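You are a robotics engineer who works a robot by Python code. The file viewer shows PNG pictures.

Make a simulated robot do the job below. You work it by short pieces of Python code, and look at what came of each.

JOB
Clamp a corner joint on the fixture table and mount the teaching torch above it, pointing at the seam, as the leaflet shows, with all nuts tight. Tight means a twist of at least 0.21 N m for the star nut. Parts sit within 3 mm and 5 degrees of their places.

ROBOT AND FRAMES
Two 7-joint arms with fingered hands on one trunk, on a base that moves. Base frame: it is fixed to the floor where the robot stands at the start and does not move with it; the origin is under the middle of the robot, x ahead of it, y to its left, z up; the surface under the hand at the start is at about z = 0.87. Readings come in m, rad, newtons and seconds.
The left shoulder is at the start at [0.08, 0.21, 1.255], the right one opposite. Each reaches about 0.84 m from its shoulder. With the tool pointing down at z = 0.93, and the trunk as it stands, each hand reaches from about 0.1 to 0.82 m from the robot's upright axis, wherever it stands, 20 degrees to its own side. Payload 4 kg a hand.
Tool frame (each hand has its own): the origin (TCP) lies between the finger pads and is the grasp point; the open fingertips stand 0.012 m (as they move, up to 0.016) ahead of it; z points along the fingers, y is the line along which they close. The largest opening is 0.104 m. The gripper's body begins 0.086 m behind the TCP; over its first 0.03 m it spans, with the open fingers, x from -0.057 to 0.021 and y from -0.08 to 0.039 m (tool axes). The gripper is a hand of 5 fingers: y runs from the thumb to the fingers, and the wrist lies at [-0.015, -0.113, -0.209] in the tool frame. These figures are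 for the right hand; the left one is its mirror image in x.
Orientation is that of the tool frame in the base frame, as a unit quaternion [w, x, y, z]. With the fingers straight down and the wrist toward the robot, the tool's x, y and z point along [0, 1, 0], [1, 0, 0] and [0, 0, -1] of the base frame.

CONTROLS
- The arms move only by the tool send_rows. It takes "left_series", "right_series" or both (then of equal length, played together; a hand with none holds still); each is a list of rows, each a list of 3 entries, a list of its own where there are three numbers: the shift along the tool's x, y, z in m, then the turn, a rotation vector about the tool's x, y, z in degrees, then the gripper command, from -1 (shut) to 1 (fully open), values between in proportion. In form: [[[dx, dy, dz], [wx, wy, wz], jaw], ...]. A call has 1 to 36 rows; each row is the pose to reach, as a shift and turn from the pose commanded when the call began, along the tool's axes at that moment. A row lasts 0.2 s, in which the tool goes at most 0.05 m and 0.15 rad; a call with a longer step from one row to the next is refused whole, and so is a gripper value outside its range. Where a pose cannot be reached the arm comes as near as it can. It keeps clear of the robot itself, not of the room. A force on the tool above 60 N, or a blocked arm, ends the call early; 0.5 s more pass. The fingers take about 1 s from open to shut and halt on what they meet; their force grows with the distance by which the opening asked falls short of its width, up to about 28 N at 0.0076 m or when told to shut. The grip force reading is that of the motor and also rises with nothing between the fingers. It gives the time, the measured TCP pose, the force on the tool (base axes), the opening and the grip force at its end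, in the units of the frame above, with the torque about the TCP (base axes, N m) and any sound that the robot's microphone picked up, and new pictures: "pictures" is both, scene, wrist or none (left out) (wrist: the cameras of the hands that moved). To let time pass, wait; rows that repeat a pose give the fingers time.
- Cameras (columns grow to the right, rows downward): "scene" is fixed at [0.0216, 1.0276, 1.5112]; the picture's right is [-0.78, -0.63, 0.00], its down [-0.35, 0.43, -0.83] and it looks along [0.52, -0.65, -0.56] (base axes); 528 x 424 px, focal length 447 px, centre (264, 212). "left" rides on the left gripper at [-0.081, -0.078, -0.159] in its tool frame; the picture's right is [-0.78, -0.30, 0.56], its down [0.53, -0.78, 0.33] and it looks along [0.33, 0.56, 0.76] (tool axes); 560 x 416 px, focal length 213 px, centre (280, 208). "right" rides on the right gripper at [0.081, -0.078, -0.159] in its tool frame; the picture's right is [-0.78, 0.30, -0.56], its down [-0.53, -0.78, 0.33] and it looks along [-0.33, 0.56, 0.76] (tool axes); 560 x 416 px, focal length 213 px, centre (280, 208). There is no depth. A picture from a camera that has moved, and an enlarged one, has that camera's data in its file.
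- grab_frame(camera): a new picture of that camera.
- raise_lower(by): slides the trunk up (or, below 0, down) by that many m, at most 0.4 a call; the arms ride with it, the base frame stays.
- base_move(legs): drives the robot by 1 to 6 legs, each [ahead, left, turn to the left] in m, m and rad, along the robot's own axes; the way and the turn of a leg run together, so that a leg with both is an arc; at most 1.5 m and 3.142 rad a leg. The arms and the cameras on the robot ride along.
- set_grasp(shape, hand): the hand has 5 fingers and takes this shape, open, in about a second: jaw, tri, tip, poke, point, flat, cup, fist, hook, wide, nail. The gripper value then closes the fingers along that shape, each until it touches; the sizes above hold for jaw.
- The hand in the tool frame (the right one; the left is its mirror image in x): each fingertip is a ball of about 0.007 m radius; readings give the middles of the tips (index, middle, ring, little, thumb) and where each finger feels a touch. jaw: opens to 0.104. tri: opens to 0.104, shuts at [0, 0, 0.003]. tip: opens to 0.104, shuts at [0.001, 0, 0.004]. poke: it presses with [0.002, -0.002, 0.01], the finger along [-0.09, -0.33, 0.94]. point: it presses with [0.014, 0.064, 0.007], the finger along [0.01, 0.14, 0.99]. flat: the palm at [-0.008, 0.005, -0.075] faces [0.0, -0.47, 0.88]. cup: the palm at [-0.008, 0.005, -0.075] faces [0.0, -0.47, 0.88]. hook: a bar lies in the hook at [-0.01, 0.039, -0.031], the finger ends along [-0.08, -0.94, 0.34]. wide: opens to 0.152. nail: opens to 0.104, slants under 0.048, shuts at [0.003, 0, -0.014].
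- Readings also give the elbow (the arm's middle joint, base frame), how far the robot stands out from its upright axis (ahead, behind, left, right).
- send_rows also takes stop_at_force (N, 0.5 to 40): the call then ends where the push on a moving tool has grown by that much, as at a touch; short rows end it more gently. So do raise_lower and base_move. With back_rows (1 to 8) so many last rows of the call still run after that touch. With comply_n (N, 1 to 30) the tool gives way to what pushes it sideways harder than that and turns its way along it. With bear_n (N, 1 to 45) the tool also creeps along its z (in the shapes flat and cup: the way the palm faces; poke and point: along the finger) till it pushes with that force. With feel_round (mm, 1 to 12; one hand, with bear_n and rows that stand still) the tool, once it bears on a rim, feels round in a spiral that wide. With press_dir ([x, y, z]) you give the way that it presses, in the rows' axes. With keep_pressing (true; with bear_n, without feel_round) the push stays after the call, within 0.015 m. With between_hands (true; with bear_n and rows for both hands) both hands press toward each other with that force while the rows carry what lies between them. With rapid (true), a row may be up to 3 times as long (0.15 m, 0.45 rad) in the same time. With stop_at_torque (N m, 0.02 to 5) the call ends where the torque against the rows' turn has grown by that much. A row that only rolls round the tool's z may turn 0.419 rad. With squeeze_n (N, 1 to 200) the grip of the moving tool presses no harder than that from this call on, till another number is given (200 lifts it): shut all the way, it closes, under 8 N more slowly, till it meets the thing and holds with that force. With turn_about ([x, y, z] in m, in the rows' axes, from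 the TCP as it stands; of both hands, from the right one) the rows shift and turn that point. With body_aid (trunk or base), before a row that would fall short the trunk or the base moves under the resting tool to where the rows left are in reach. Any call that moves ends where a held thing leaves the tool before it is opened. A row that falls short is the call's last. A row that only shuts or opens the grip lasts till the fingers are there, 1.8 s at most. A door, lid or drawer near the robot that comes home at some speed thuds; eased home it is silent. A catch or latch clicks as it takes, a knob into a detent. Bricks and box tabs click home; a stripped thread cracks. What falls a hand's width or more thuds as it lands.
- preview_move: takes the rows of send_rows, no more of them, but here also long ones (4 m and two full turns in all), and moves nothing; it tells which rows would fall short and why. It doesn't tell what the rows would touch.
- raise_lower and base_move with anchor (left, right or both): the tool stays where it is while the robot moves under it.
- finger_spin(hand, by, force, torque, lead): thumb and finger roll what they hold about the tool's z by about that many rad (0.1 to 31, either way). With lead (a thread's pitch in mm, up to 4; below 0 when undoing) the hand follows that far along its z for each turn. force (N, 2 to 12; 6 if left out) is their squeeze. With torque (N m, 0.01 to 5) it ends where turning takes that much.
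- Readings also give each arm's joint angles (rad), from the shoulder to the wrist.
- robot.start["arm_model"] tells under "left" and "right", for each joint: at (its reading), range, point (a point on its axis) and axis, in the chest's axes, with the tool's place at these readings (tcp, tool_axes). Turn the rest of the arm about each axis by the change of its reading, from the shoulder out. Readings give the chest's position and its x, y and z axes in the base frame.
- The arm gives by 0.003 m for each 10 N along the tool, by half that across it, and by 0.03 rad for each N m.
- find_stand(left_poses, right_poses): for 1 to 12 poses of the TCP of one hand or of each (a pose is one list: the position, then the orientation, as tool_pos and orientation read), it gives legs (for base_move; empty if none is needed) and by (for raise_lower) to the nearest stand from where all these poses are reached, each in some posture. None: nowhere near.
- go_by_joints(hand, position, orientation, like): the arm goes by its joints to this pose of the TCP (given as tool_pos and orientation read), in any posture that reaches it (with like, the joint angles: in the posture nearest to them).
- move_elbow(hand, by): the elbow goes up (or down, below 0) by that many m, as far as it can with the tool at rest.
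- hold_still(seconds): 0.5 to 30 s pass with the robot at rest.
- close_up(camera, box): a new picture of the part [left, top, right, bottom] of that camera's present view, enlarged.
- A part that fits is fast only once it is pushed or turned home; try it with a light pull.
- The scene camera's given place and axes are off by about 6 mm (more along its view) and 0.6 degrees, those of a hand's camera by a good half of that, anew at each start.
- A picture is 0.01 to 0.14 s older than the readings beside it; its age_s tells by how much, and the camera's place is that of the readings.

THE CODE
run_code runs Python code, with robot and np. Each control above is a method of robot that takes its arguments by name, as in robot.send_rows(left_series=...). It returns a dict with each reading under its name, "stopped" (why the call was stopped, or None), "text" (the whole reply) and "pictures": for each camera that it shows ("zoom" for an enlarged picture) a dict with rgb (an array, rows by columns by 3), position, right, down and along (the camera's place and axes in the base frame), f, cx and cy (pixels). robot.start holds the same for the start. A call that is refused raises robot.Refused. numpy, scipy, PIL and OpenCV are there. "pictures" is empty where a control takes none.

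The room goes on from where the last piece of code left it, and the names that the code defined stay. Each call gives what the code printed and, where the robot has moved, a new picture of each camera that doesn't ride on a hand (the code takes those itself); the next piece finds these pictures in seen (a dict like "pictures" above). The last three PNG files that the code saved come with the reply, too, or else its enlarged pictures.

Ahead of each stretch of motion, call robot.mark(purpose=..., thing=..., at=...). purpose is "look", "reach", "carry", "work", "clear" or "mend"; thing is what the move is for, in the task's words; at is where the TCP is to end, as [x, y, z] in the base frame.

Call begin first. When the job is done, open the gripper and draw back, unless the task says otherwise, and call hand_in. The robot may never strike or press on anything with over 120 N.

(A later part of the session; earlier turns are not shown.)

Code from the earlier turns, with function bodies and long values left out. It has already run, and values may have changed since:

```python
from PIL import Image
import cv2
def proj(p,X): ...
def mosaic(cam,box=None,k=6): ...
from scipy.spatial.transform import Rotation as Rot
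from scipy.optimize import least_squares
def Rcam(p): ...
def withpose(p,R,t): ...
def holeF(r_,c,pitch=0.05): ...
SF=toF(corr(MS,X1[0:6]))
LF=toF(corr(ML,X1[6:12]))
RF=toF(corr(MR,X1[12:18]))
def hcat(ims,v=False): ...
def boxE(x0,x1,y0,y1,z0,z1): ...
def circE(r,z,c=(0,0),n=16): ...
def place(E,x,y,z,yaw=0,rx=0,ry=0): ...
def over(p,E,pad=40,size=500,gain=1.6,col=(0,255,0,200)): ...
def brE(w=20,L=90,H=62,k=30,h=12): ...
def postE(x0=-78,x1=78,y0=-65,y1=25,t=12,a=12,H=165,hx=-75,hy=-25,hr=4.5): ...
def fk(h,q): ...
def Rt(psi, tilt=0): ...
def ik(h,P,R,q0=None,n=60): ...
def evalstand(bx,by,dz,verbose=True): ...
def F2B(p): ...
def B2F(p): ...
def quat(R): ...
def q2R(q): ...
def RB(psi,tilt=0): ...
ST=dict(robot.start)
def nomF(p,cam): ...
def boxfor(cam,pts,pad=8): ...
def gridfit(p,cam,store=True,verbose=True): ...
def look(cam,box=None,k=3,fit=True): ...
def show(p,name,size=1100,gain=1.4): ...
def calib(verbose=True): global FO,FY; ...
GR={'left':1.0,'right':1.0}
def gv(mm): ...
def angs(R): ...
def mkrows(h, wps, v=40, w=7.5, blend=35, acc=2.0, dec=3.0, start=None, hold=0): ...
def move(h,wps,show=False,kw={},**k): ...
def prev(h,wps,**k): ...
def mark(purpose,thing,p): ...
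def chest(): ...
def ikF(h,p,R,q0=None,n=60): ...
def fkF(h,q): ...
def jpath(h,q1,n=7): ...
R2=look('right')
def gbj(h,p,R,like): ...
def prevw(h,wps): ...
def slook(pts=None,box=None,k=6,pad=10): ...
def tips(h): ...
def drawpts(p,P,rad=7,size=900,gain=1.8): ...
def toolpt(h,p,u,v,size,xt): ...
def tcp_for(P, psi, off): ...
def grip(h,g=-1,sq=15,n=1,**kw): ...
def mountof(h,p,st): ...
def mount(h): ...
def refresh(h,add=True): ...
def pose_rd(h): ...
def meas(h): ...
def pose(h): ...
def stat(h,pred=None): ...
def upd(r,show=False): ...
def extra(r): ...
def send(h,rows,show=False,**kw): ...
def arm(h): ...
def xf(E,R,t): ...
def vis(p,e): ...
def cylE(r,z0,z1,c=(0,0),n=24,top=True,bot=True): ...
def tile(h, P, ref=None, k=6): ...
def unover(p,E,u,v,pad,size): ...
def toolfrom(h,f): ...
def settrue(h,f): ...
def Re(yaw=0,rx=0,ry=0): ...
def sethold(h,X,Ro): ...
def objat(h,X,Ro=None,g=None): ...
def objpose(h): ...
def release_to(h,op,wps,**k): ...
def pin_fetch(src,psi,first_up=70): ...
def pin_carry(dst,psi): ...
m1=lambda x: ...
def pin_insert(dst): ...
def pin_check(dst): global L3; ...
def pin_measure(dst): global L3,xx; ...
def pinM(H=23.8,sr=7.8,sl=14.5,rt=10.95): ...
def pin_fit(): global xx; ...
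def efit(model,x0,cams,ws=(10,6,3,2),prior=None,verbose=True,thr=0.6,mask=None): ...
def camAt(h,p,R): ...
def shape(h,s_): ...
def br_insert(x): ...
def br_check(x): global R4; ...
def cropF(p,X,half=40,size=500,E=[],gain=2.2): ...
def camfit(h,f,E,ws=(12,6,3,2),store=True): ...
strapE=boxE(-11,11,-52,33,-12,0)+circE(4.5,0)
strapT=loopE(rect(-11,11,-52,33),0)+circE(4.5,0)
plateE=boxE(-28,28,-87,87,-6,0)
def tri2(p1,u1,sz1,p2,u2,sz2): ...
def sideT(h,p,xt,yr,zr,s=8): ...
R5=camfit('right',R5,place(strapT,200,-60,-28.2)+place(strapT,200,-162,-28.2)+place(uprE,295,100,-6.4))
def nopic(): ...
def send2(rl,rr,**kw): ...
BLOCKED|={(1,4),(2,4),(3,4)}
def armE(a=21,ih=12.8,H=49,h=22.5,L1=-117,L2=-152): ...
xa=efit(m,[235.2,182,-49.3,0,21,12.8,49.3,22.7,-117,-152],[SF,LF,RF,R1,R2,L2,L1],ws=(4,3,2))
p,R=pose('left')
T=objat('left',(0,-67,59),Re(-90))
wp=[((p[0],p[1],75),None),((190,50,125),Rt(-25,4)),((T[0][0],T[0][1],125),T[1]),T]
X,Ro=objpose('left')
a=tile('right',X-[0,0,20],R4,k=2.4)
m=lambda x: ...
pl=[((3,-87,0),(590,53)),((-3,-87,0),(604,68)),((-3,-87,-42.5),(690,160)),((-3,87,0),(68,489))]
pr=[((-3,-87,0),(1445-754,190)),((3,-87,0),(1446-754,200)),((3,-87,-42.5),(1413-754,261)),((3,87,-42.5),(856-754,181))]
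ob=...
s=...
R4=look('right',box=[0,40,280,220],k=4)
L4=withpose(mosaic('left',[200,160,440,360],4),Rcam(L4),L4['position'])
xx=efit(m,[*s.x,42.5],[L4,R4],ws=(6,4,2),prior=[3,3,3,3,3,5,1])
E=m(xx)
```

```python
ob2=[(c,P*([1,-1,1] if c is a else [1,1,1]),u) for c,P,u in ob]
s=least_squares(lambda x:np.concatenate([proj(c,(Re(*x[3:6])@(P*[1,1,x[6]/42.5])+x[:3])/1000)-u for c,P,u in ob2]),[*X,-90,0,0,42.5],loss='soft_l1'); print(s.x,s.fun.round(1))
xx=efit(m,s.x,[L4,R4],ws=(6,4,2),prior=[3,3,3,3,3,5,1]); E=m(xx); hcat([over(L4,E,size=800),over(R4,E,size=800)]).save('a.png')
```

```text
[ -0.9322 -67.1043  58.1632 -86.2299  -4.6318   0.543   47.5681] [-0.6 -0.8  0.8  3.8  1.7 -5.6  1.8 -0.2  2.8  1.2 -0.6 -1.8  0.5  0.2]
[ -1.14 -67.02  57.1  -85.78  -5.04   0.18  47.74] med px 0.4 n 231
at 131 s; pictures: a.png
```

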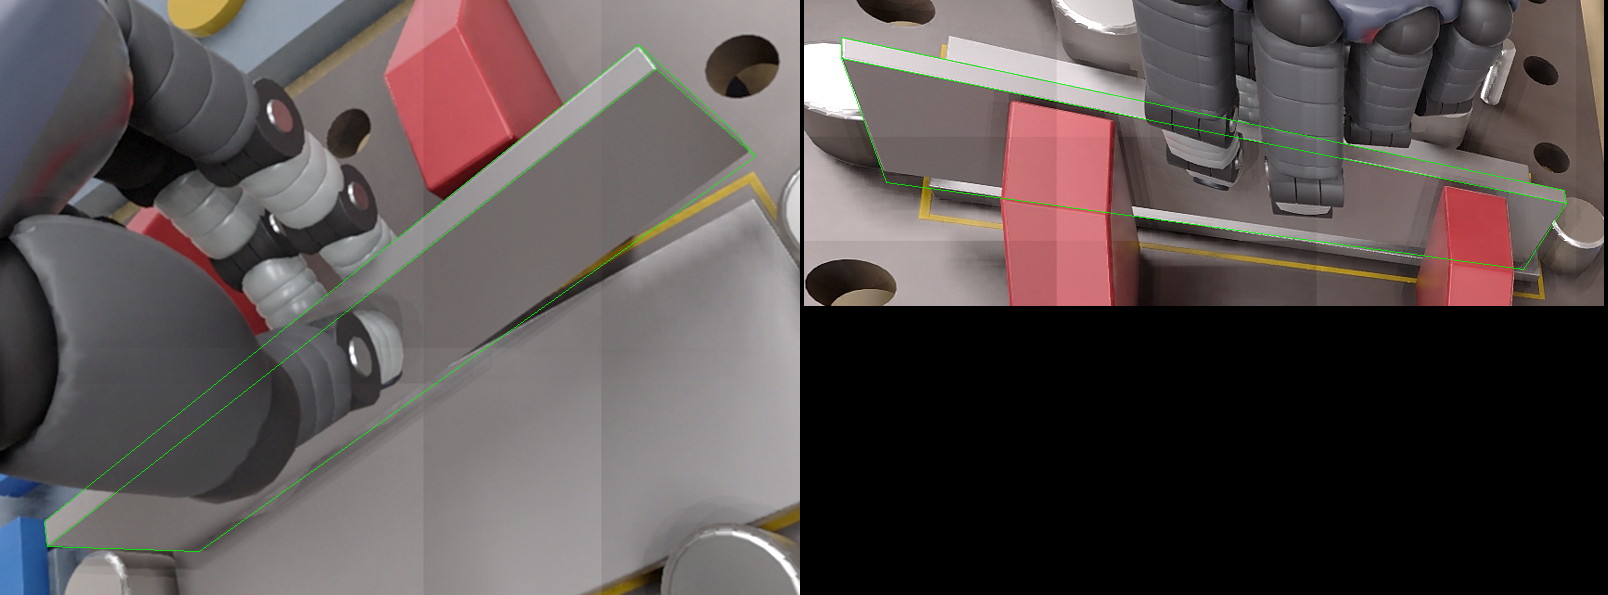

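```python
def corners(x): return {k:Re(*x[3:6])@np.array(v,float)+x[:3] for k,v in dict(nt=(0,-87,0),nb=(0,-87,-x[6]),ft=(0,87,0),fb=(0,87,-x[6])).items()}
C=corners(xx); print(C)
E=m(xx)
hcat([hcat([cropF(c,C[k],half=14,size=390,E=E,gain=1.8) for k in C]) for c in (L4,R4)],1).save('a.png')
```

```text
{'nt': array([-87.5699, -73.4282,  64.7393]), 'nb': array([-91.7631, -73.5914,  17.1867]), 'ft': array([ 85.2834, -60.6202,  49.4532]), 'fb': array([ 81.0903, -60.7834,   1.9006])}
at 131 s; pictures: a.png
```

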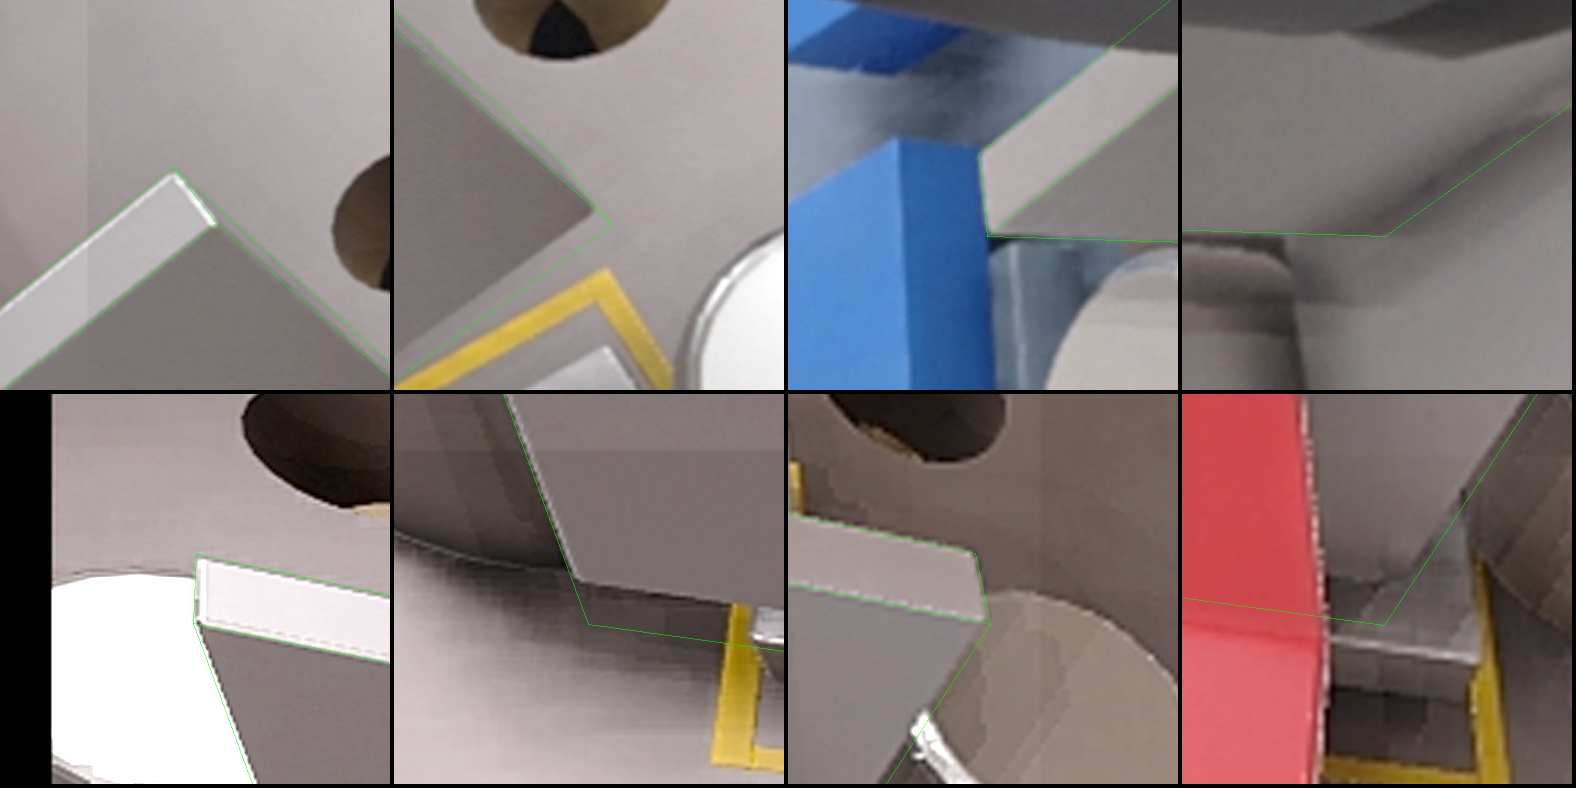

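```python
xx=efit(m,[-1.14,-67.0,57.1,-85.8,-5.04,2.0,43],[L4,R4],ws=(5,3,2),prior=[3,3,3,3,3,5,.5]); E=m(xx); C=corners(xx); print(C)
mp=lambda x: place(plateE,*x[:6]); xp=efit(mp,[0,-40.2,6,90,0,0],[L4,R4],ws=(3,2),prior=[1,1,.1,1,.1,.1])
hcat([hcat([cropF(c,C[k],half=14,size=300,E=E,gain=1.8) for k in C]) for c in (L4,R4)],1).save('a.png')
```

```text
[ -1.19 -66.86  57.   -85.68  -5.14   0.97  43.38] med px 0.26 n 223
{'nt': array([-87.5802, -73.5274,  64.797 ]), 'nb': array([-91.5119, -73.092 ,  21.5939]), 'ft': array([ 85.2067, -60.1997,  49.2067]), 'fb': array([ 81.275 , -59.7643,   6.0037])}
[  0.12 -40.26   5.78  90.08   0.06   0.  ] med px 0.41 n 224
at 131 s; pictures: a.png
```

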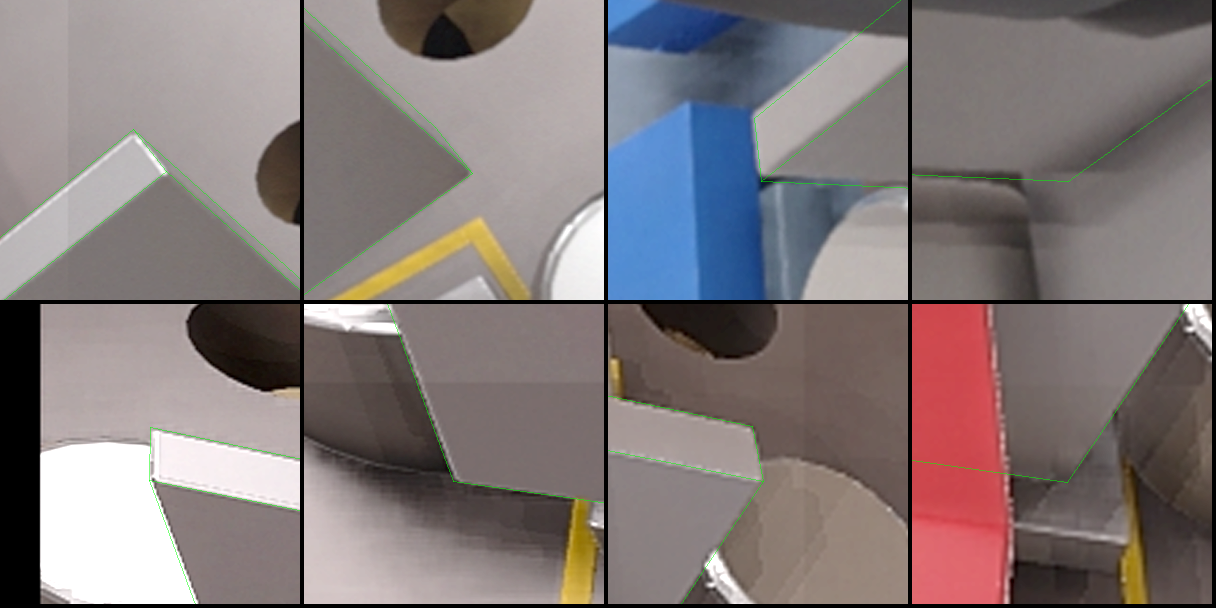

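```python
sethold('left',xx[:3],Re(*xx[3:6]))
wp=[objat('left',(-0.5,-69,56),Re(-87.5,-2.0,0.5)),objat('left',(0,-72.2,53),Re(-90))]
r=move('left',wp,v=3,w=1.5,blend=2,acc=1,dec=2,hold=2,kw=dict(stop_at_force=6)); arm('left')
def up_look():
    global L4,xx,R4
    L4=look('left',box=[160,0,560,416]); settrue('left',L4); X,Ro=objpose('left'); e=Rot.from_matrix(Ro).as_euler('xyz',degrees=True); print(X,e)
    R4=withpose(mosaic('right',[0,40,280,220],4),Rcam(R4),R4['position'])
    m=lambda x: place(boxE(-3,3,-87,87,-43.3,0),*x[:6]); best=None
    xx=efit(m,[*X,e[2],e[0],e[1]],[L4,R4],ws=(16,10,5,3,2),prior=[3,3,3,3,5,3]); E=m(xx); hcat([over(L4,E,size=700),over(R4,E,size=700)]).save('a.png')
    print({k:v.round(1) for k,v in corners(np.r_[xx,43.3]).items()})
up_look()
```

```text
in hand [10.42 -0.95 -2.2 ] axis [ 0.098  0.08  -0.992]
left F [-10.4 -72.4  50.1] inn [-0.3  0.3  0.5] ypr [-94.8   4.7   5.5] f [ 0.9  1.4 -3.7] tq [0.03 0.02 0.15] w 0.0 gf 22.9 t 133.1
  q [0.37, 1.251, -1.588, 1.513, 1.587, -0.866, -0.654] elbow [-114.  341.  257.] touch [[-0.0095, 0.0019, 0.0043], [0.0065, 0.0009, 0.0038], None, None, [0.0006, -0.0037, 0.004]]
gridfit left 7 res 0.07 dpos [-1.62 -0.57 -0.11] drot [-1.4  0.5 -0.3]
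true [-11.3 -73.   50.5] shift [-0.9 -0.6  0.3] [-94.63   4.84   5.42]
[ -1.0418 -72.571   53.5399] [ -0.2735  -0.2554 -89.731 ]
[ -0.57 -73.24  50.56 -91.36  -2.7    3.68] med px 0.34 n 178
{'nt': array([-87.5, -71.4,  54.7]), 'nb': array([-89.4, -68.6,  11.5]), 'ft': array([ 86.3, -75. ,  46.5]), 'fb': array([ 84.3, -72.2,   3.3])}
at 133 s; pictures: scene, a.png
```

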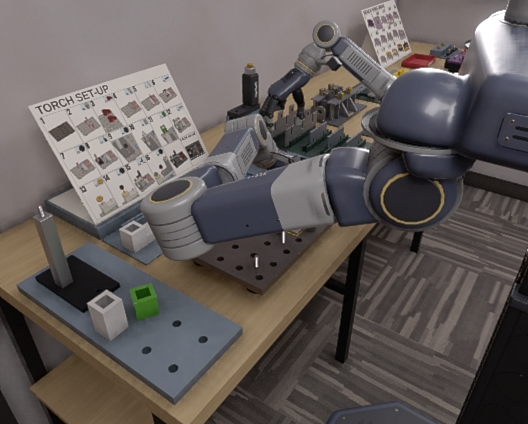

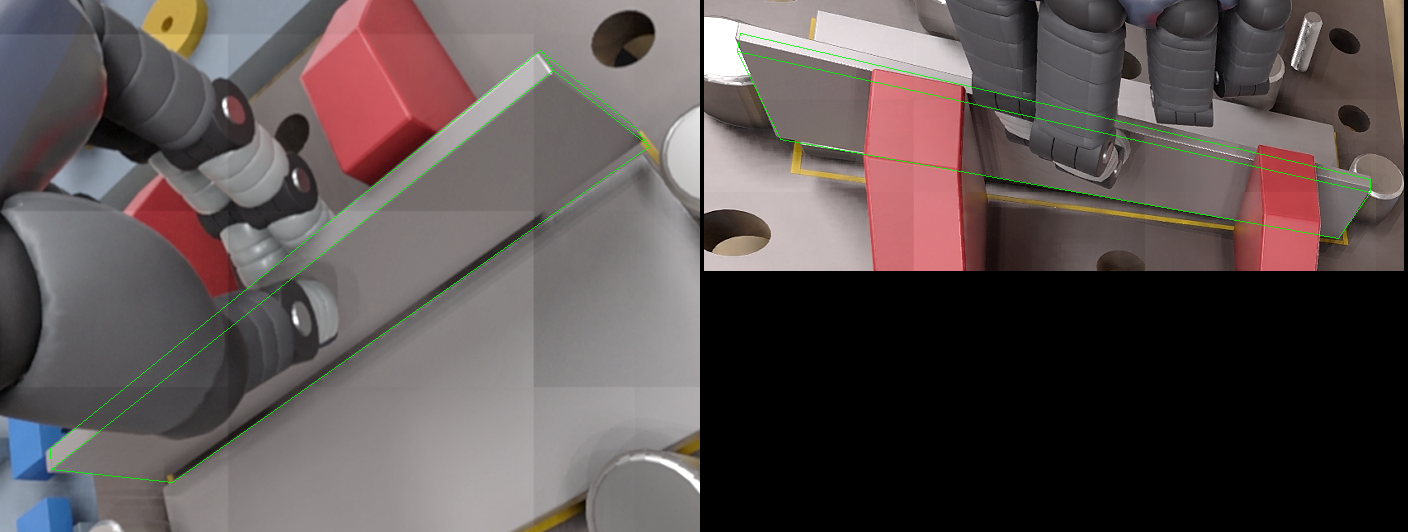

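```python
L4h=withpose(mosaic('left',[200,150,440,370],5),Rcam(L4),L4['position'])
m=lambda x: place(boxE(-3,3,-87,87,-43.3,0),*x[:6])
xx=efit(m,[-0.6,-72.3,50.8,-90.6,-2.7,1.5],[L4h,R4],ws=(6,4,2),prior=[3,3,3,3,5,3]); E=m(xx); C=corners(np.r_[xx,43.3]); print(C)
E+=place(plateE,0.1,-40.25,6,90)
hcat([hcat([cropF(c,C[k],half=16,size=390,E=E,gain=1.8) for k in C]) for c in (L4h,R4)],1).save('a.png')
```

```text
[ -0.29 -71.63  52.04 -90.93  -3.27   0.31] med px 0.35 n 213
{'nt': array([-87.1419, -70.2423,  57.0042]), 'nb': array([-89.6088, -69.9675,  13.7754]), 'ft': array([ 86.5524, -73.0168,  47.0746]), 'fb': array([ 84.0855, -72.742 ,   3.8458])}
at 133 s; pictures: a.png
```

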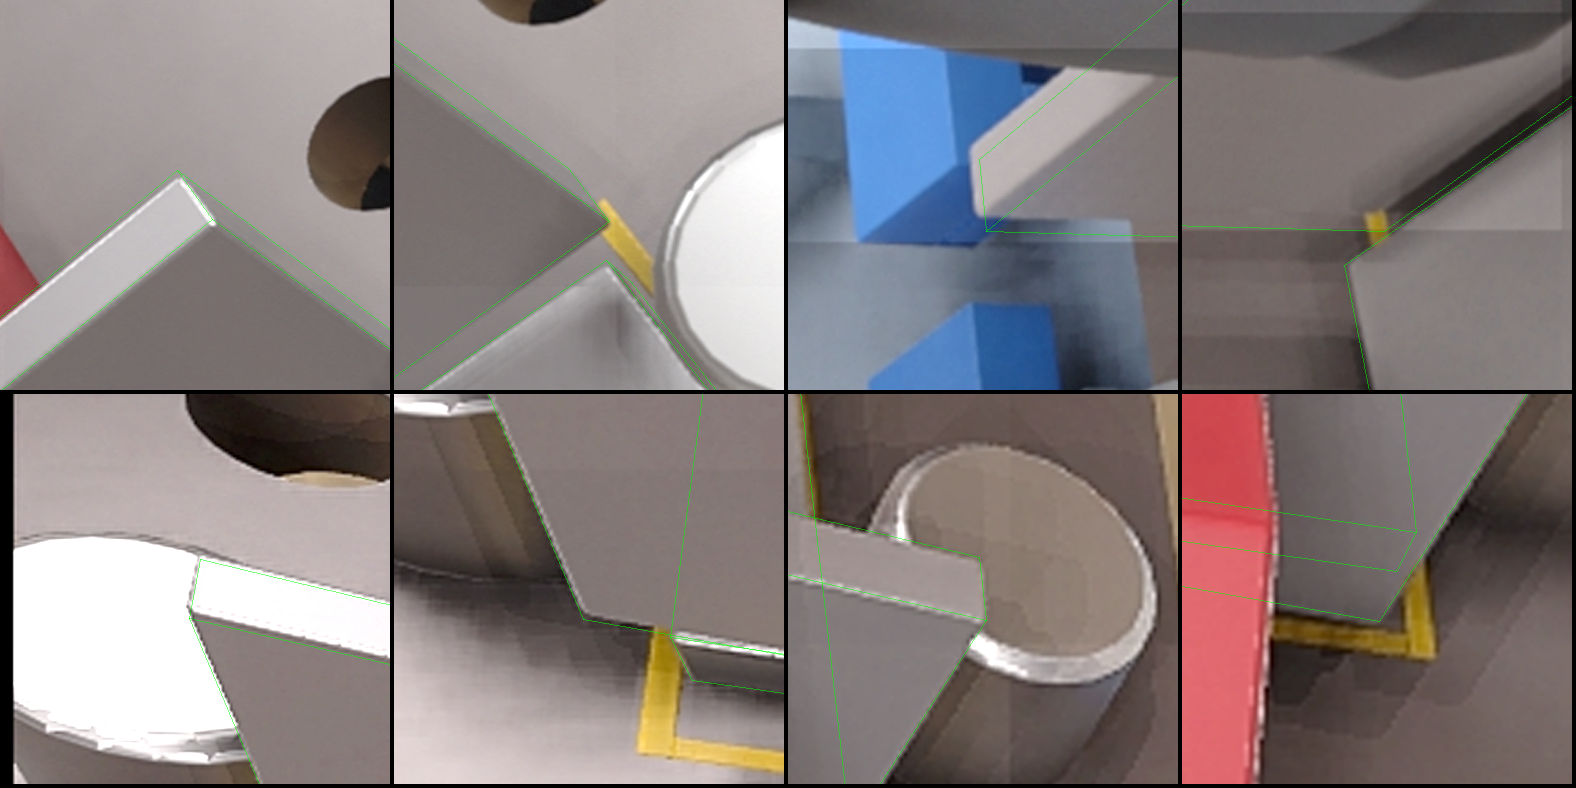

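```python
sethold('left',xx[:3],Re(*xx[3:6]))
wp=[objat('left',(0,-73.2,51.5),Re(-88.9,-2.0,0.3)),objat('left',(0,-73.2,47),Re(-88.9,-0.5,0.3)),objat('left',(0,-73.0,42.8),Re(-88.9,0,0.3))]
r=move('left',wp,v=2,w=1.2,blend=1,acc=1,dec=2,hold=2,kw=dict(stop_at_force=8)); arm('left')
def up_look(x0):
    global L4,xx,R4
    L4=look('left',box=[160,0,560,416]); settrue('left',L4)
    L4=camfit('left',L4,place(plateE,0.1,-40.25,6,90)[0:12]+place(brE(20,87,61.2,30,15),-50,-76,0)+sum([circE(8,0,holeF(r_,c)[:2]*1000) for r_ in range(5) for c in range(7) if (r_,c) not in BLOCKED],[]),ws=(3,2),store=False)
    R4=withpose(mosaic('right',[0,40,280,220],4),Rcam(R4),R4['position'])
    m=lambda x: place(boxE(-3,3,-87,87,-43.3,0),*x[:6])
    xx=efit(m,x0,[L4,R4],ws=(10,5,3,2),prior=[3,3,3,3,5,3]); E=m(xx); C=corners(np.r_[xx,43.3])
    print({k:v.round(1) for k,v in C.items()}); E+=place(plateE,0.1,-40.25,6,90)
    hcat([hcat([cropF(c,C[k],half=16,size=300,E=E,gain=1.8) for k in C]) for c in (L4,R4)],1).save('a.png')
up_look([0,-72.6,43.5,-90,0,0])
```

```text
in hand [10.95 -2.07 -0.73] axis [ 0.151  0.086 -0.985]
left F [-10.2 -74.5  40.4] inn [ 1.3  0.5 -0.4] ypr [-93.    4.6   8.8] f [-0.1  1.5 -2.8] tq [-0.03  0.02  0.11] w 0.3 gf 21.9 t 135.4
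  q [0.382, 1.246, -1.642, 1.557, 1.471, -0.784, -0.571] elbow [-116.  344.  253.] touch [[-0.0081, 0.0016, 0.0027], [0.0101, 0.0024, 0.0032], None, None, [0.0026, -0.0035, 0.0041]]
gridfit left 6 res 0.03 dpos [-1.17  0.59 -0.79] drot [-0.7  0.9  0.8]
true [-10.2 -74.2  40.3] shift [-0.1  0.2 -0.1] [-93.09   4.63   8.95]
[ 0.09 -0.13 -0.16  0.08  0.06  0.03] med px 0.35 n 382
[  2.03 -73.22  43.85 -89.95   0.21  -0.79] med px 0.33 n 191
{'nt': array([-85. , -73.3,  43.5]), 'nb': array([-84.8, -73.9,   0.2]), 'ft': array([ 89. , -73.1,  44.2]), 'fb': array([ 89.2, -73.7,   0.9])}
at 135 s; pictures: scene, a.png
```

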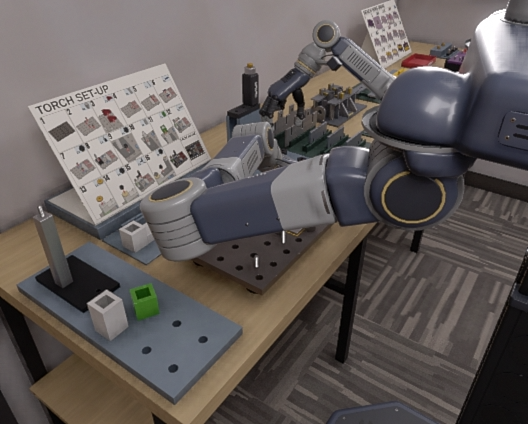

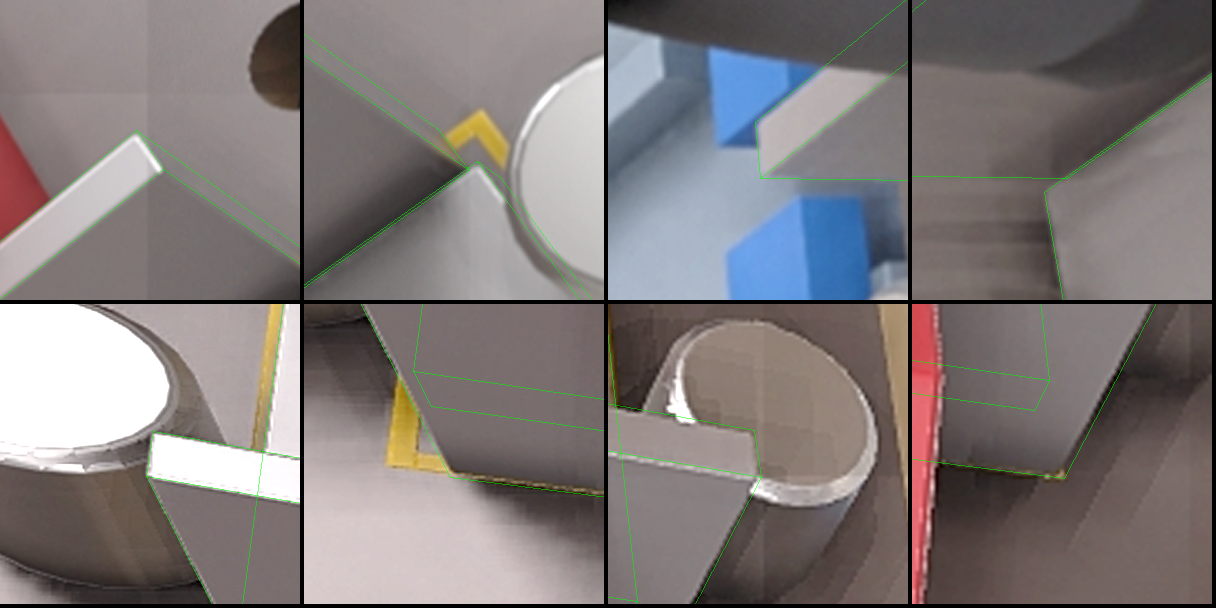

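```python
p,R=pose('left')
r=move('left',[(p+[-1.9,0.5,-0.7],Re(-0.3)@R)],v=1.2,acc=1,dec=1,hold=2); up_look([0.2,-73,43.3,-90,0,0])
```

```text
left F [-11. -74.  40.] inn [ 2.3 -0.6  0.7] ypr [-93.3   4.6   8.9] f [ 1.3  1.5 -1.3] tq [0.02 0.01 0.07] w 0.3 gf 22.7 t 136.5
gridfit left 6 res 0.04 dpos [-1.9  -0.01 -1.09] drot [-0.5 -0.7 -0. ]
true [-11.5 -74.2  40.3] shift [-0.5 -0.1  0.3] [-93.1    4.64   8.98]
[ 0.05 -0.07 -0.09  0.08  0.07  0.03] med px 0.39 n 403
[  0.78 -73.14  43.92 -89.92   0.29  -0.96] med px 0.3 n 179
{'nt': array([-86.2, -73.3,  43.5]), 'nb': array([-86. , -74. ,   0.2]), 'ft': array([ 87.8, -73. ,  44.4]), 'fb': array([ 88. , -73.7,   1.1])}
at 137 s; pictures: scene, a.png
```

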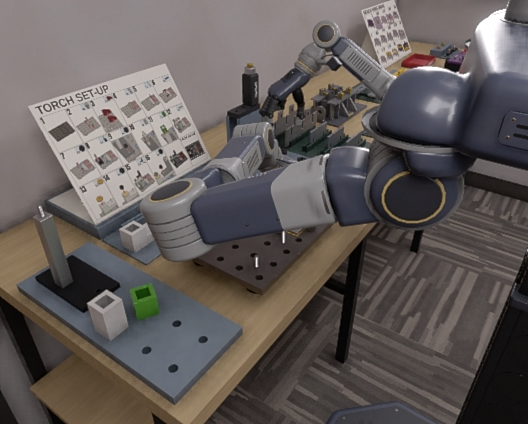

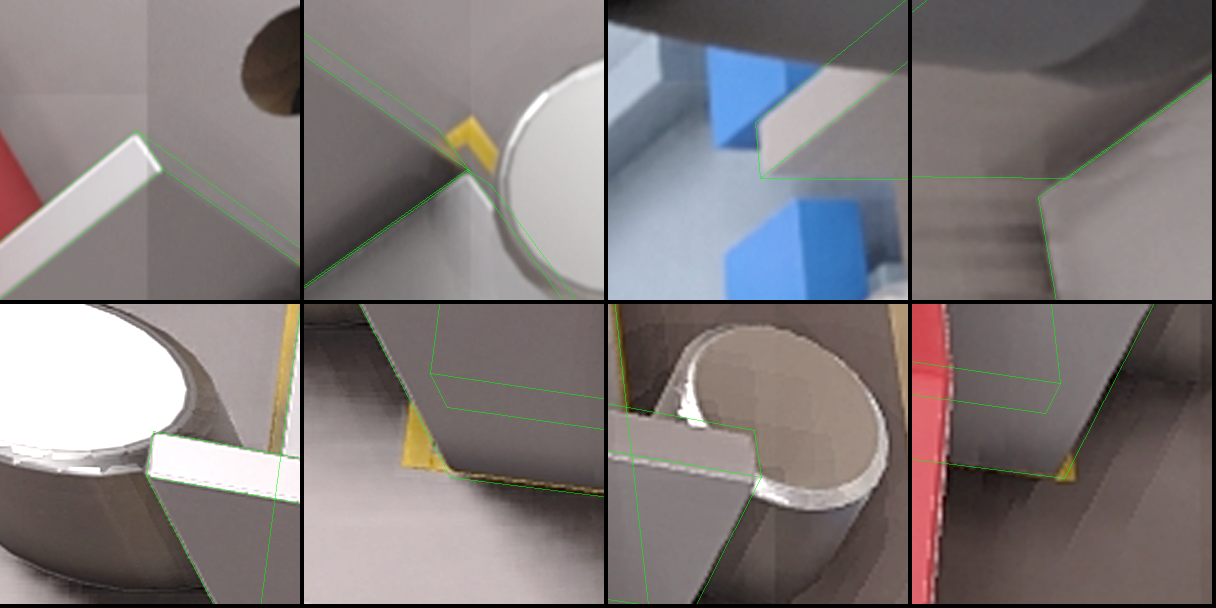

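```python
p,R=pose('left'); LP=(80,235,140)
mark('clear','upright plate',LP)
GR['left']=gv(22)
rows=[[[0,0,0],[0,0,0],gv(10)],[[0,0,0],[0,0,0],gv(22)]]+mkrows('left',[((p[0],p[1],115),None),(LP,-60)],blend=35,acc=3)
r=send('left',rows); arm('left')
L4=look('left',box=[280,0,560,416]); settrue('left',L4)
R4=withpose(mosaic('right',[0,40,280,220],4),Rcam(R4),R4['position'])
m=lambda x: place(boxE(-3,3,-87,87,-x[6],0),*x[:6]); xu=efit(m,[0.5,-73,43.5,-90,0,0,43.3],[L4,R4],ws=(4,2),prior=[3,3,3,3,3,3,.5])
xp=efit(mp,[0,-40.2,6,90,0,0],[L4,R4],ws=(3,2),prior=[1,1,.1,1,.1,.1])
mr=lambda x: boxE(200-x[0]-x[1],200-x[0],x[2],x[3],-49.3,x[4])
xr=efit(mr,[12,4,-102,-50,-39],[SF,LF,RF,R2,R5],ws=(6,4,2),prior=[1,1,3,3,3])
hcat([over(L4,m(xu)+mp(xp),size=600),over(SF,mr(xr),size=500),over(R5,mr(xr),size=500)]).save('a.png')
```

```text
left F [ 81.3 235.  139.3] inn [ 2.5  0.  -1.5] ypr [-60.1  -0.1  -0. ] f [-0.7 -0.4  0.5] tq [0.   0.01 0.01] w 20.5 gf 0.0 t 141.8
  q [1.002, 1.426, -1.414, 1.443, 1.794, -1.189, -0.682] elbow [-226.  480.  306.] touch None
gridfit left 21 res 0.04 dpos [-1.27 -0.24 -0.01] drot [ 0.2 -1.6 -1.5]
true [ 81.5 234.4 138.6] shift [ 0.3 -0.6 -0.6] [-60.31  -0.15   0.04]
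[  0.67 -73.79  43.23 -90.04   0.02  -0.32  43.26] med px 0.15 n 205
[  0.26 -39.96   5.94  90.06  -0.02  -0.  ] med px 0.17 n 136
[ 10.66   4.18 -99.88 -48.3  -40.59] med px 0.41 n 317
at 142 s; pictures: scene, a.png
```

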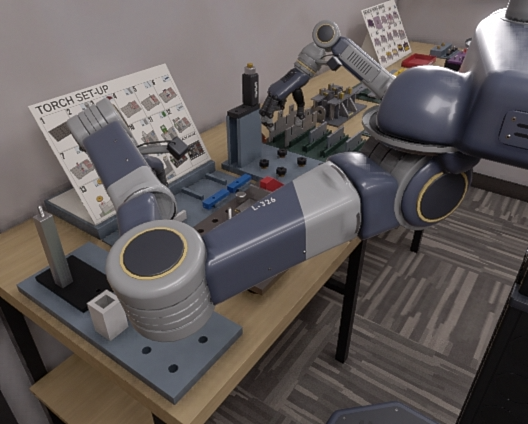

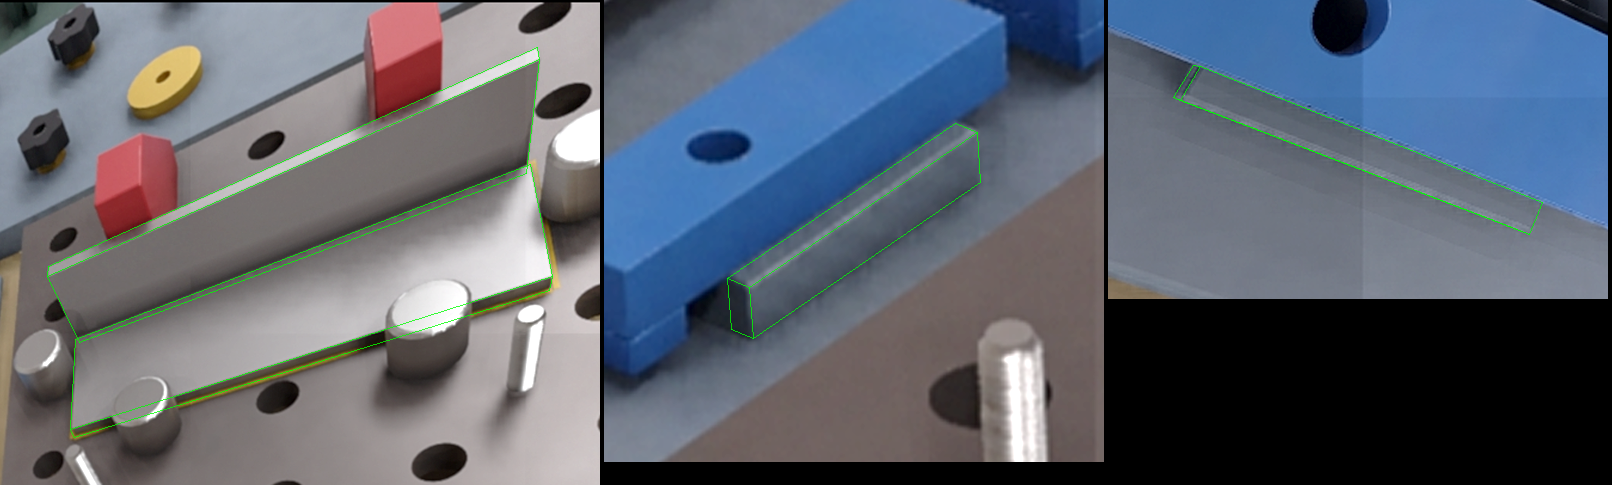

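```python
calib(False)
P=tcp_for((200,-60,-29),0,(-0.5,0,0))
mark('reach','blue strap',P)
r=move('right',[((190,-75,90),0,gv(36)),(P+[0,0,35],0)],blend=35,dec=4); arm('right')
R5=look('right',fit=False)
KN3=place(strapT,200,-60,-28.2)+place(strapT,200,-162,-28.2)+place(armE(*xa[4:]),*xa[:4])
R5=camfit('right',R5,KN3); settrue('right',R5); show(R5,'a.png')
```

```text
right F [199.7 -60.1   5.9] inn [-0.5 -1.3 -0.2] ypr [ 0.1  0.  -0.1] f [ 0.9 -0.3  0.3] tq [-0.   -0.04  0.02] w 35.0 gf 0.1 t 145.4
  q [0.173, 0.909, -0.904, 1.101, 0.295, -1.203, 0.653] elbow [-149. -252.  152.] touch None
[-0.08 -0.02  0.71  0.01 -0.11  0.01] med px 0.18 n 548
true [199.4 -60.5   5.4] shift [-0.3 -0.3 -0.5] [ 0.1   0.04 -0.32]
at 145 s; pictures: scene, a.png
```

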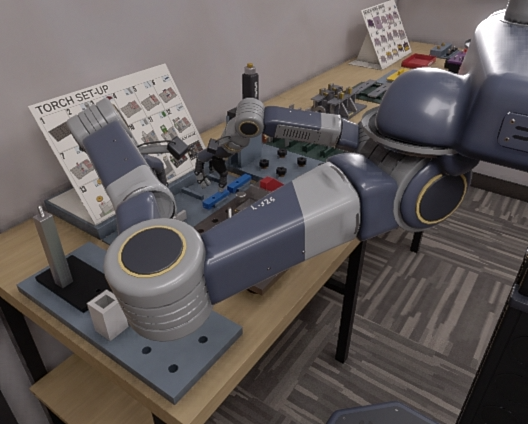

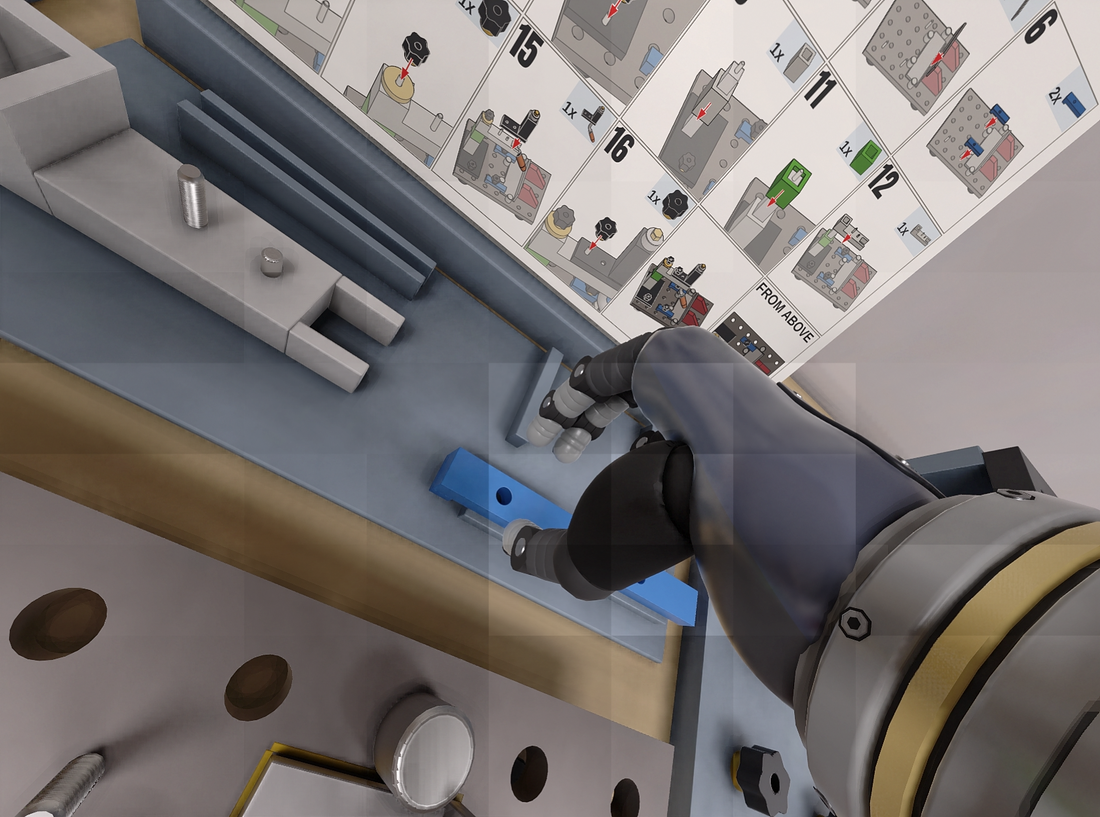

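```python
def leafview(p,yr,sr,s=20):
    H=int((sr[1]-sr[0])*s);W=int((yr[1]-yr[0])*s)
    S=sr[1]-(np.arange(H)+.5)/s; Y=yr[1]-(np.arange(W)+.5)/s
    P=np.stack(np.broadcast_arrays(339+0.417*S[:,None],Y[None,:],-17.5+0.909*S[:,None]),-1)/1000
    uv=proj(p,P).astype(np.float32)-0.5
    return np.clip(cv2.remap(p['rgb'],uv[...,0],uv[...,1],cv2.INTER_CUBIC)*2.0,0,255).astype(np.uint8)
b=tile('right',(356,-170,25),R5)
A_=leafview(b,(-205,-135),(15,75),12); B_=leafview(RF,(-205,-135),(15,75),12)
hcat([Image.fromarray(A_),Image.fromarray(B_)]).save('a.png')
```

```text
at 145 s; pictures: a.png
```

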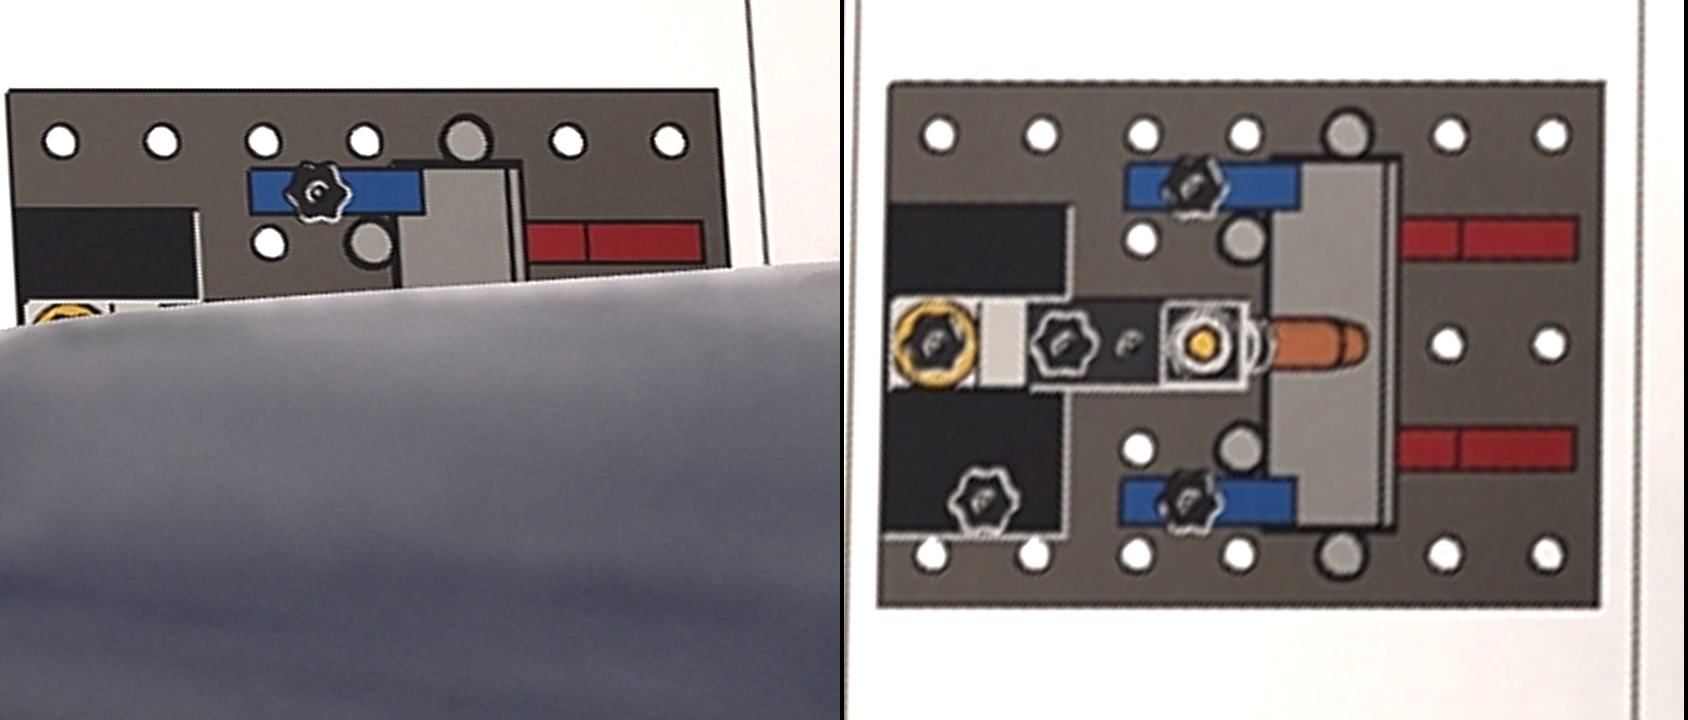

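```python
r=move('right',[((200,-60.5,-28.6),0)],v=10,acc=1,dec=3,hold=1,kw=dict(stop_at_force=8))
grip('right',-1,20); arm('right')
p,R=pose('right'); sethold('right',(200,-60,-28.2),np.eye(3))
T=objat('right',(75,25,54))
mark('carry','blue strap',objat('right',(75,25,18))[0])
if ST['right_grip_width']>0.012:
    r=move('right',[((p[0],p[1],70),None),((T[0][0],T[0][1],75),T[1]),T],blend=[40,18],v=35); arm('right')
    def st_look(sx,z0):
        global R4,xx
        R4=look('right',box=[0,60,400,416]); settrue('right',R4); X,Ro=objpose('right'); print(X)
        a=tile('left',X+[0,-10,-10],L4,k=3.5); b=tile('right',X+[0,0,-10],R4,k=4)
        m=lambda x: place(strapE+boxE(-11,11,21,33,-18,-12),*x[:6])
        xx=efit(m,[*X,0,0,0],[b,a],ws=(16,10,5,3,2),prior=[3,3,3,3,3,3]); E=m(xx)+cylE(4,0,32,(sx,25)); hcat([over(b,E,size=600),over(a,E,size=600)]).save('a.png')
    st_look(75,54)
```

```text
right F [200.  -61.  -28.6] inn [ 0.1 -1.   0.1] ypr [ 0.  -0.  -0.1] f [0.8 0.8 0.2] tq [ 0.01 -0.    0.01] w 35.0 gf 0.1 t 147.4
right F [200.1 -61.3 -28.5] inn [ 0.  -0.6  0. ] ypr [ 0.  -0.  -0.2] f [0.2 0.1 0. ] tq [ 0.01 -0.01  0.01] w 17.1 gf 19.7 t 148.9
  q [0.161, 0.867, -0.909, 1.038, 0.264, -1.114, 0.66] elbow [-153. -249.  144.] touch [[0.0092, 0.0103, 0.0037], [-0.0084, 0.0101, 0.0028], None, None, [0.0001, -0.0117, 0.0024]]
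in hand [ 1.34 -0.06 -0.35] axis [-0.003 -0.001 -1.   ]
right F [75.1 23.8 53.9] inn [0.1 0.4 0.5] ypr [ 0.  -0.1 -0. ] f [ 0.   0.3 -1.9] tq [ 0.05 -0.05  0.01] w 16.4 gf 20.1 t 151.4
  q [0.075, 0.813, -0.977, 1.557, 0.168, -1.607, 0.922] elbow [-163. -234.  132.] touch [[0.0096, 0.0101, 0.0043], [-0.0088, 0.0108, 0.003], None, None, [-0.0005, -0.0123, 0.0023]]
gridfit right 14 res 0.04 dpos [0.08 0.26 0.05] drot [-0.1  0.7 -0.4]
true [75.2 23.9 53.7] shift [ 0.1  0.  -0.2] [ 0.04 -0.09  0.15]
[75.104  25.2144 54.0899]
[74.59 24.98 53.56  0.43  0.92  0.03] med px 0.36 n 227
at 151 s; pictures: scene, a.png
```

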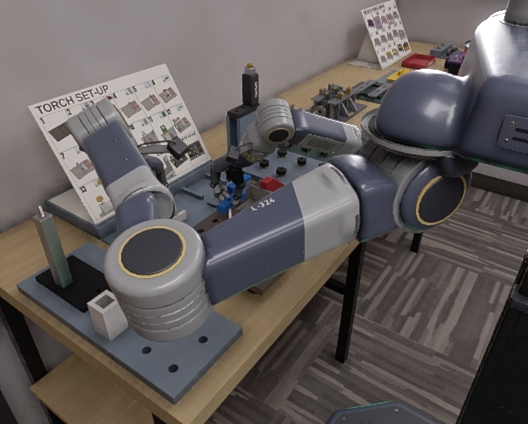

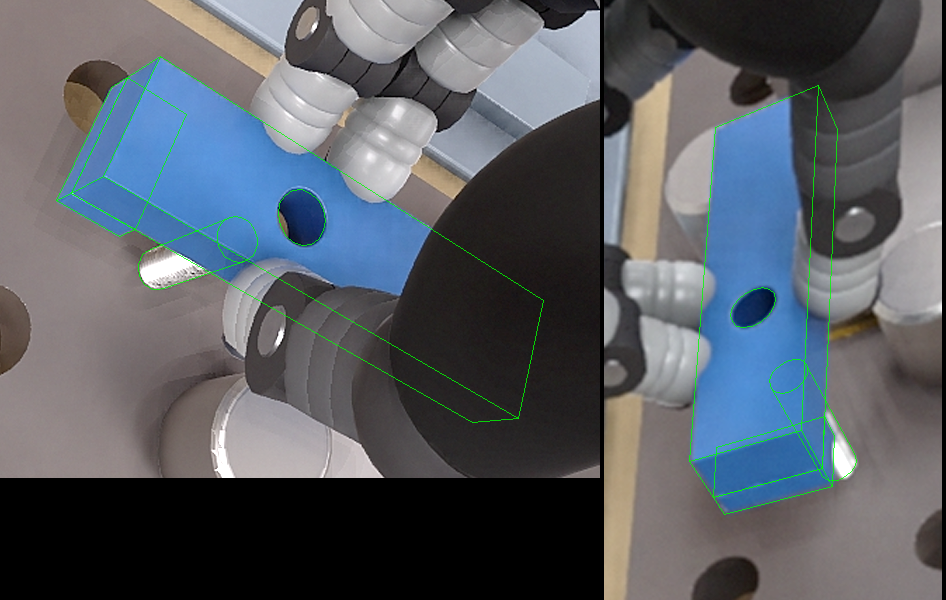

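```python
def st_insert(sx):
    sethold('right',xx[:3],Re(*xx[3:6]))
    wp=[objat('right',(sx,25,48)),objat('right',(sx,25,17.5))]
    mark('work','blue strap onto its stud',wp[-1][0])
    r=move('right',wp,v=4,blend=2,acc=1,dec=3,hold=2,kw=dict(stop_at_force=6)); arm('right'); st_look(sx,18)
st_insert(75)
```

```text
in hand [ 1.11 -0.58  0.17] axis [-0.013 -0.001 -1.   ]
right F [75.9 23.7 17.9] inn [ 0.7 -0.3  0.4] ypr [-0.4 -0.  -0.8] f [-0.4  0.1 -0.9] tq [0.05 0.01 0.01] w 15.7 gf 19.8 t 154.3
  q [0.075, 0.754, -1.011, 1.501, 0.108, -1.531, 0.941] elbow [-177. -231.  120.] touch [[0.0083, 0.0101, 0.0037], [-0.0093, 0.0097, 0.005], None, None, [0.0009, -0.011, 0.0031]]
gridfit right 11 res 0.04 dpos [0.58 0.31 0.42] drot [0.2 0.5 0.1]
true [76.3 24.1 17.7] shift [ 0.4  0.4 -0.1] [-0.48 -0.11 -0.87]
[75.6926 25.227  17.5501]
[75.96 24.82 16.52 -3.39  0.12  0.34] med px 0.19 n 215
at 154 s; pictures: scene, a.png
```

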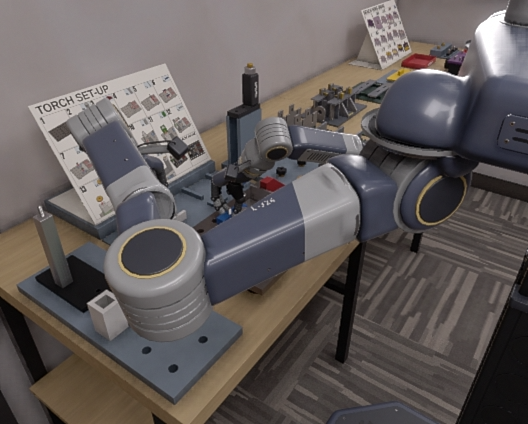

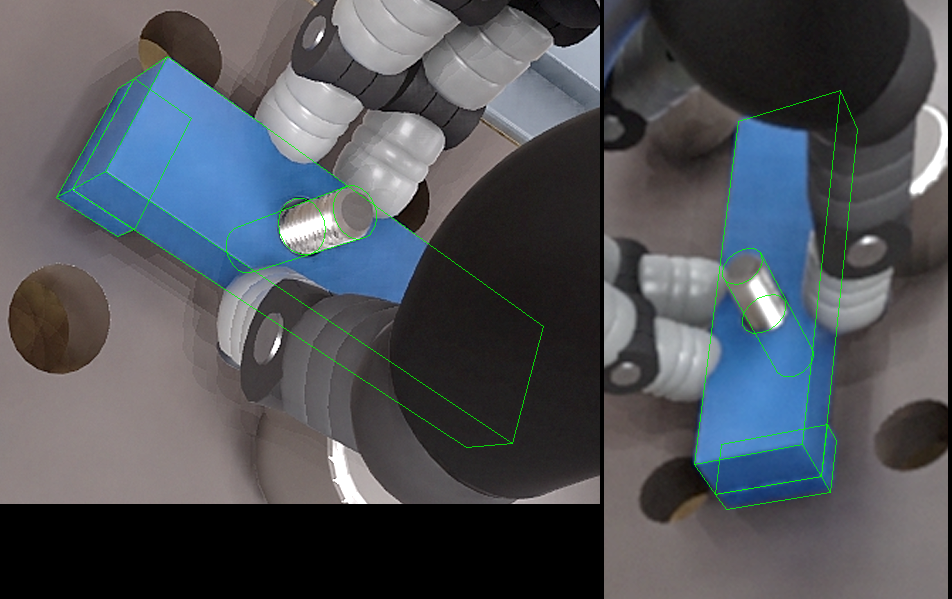

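```python
sethold('right',xx[:3],Re(*xx[3:6]))
r=move('right',[objat('right',(75.3,25,xx[2]),Re(0.3,xx[4],xx[5]))],v=1.5,w=2,acc=1,dec=1,hold=1); arm('right'); st_look(75,18)
```

```text
in hand [ 0.73 -0.3   1.21] axis [-0.017  0.004 -1.   ]
right F [75.8 24.1 17.8] inn [ 0.4 -0.4  0.1] ypr [ 3.1 -0.1 -0.9] f [ 0.6 -0.6 -0.8] tq [ 0.02 -0.    0.01] w 15.6 gf 20.0 t 155.2
  q [0.106, 0.756, -1.033, 1.513, 0.141, -1.499, 0.887] elbow [-176. -240.  122.] touch [[0.0081, 0.0104, 0.0038], [-0.0081, 0.0096, 0.0039], None, None, [0.0004, -0.013, 0.0028]]
gridfit right 11 res 0.05 dpos [-0.2  -0.23  0.33] drot [ 0.5 -0.6  0.8]
true [75.6 23.8 17.8] shift [-0.3 -0.3  0.1] [ 3.04 -0.18 -1.04]
[75.2225 24.5187 16.6133]
[75.11 24.7  16.72  0.03 -0.05  0.45] med px 0.23 n 212
at 155 s; pictures: scene, a.png
```

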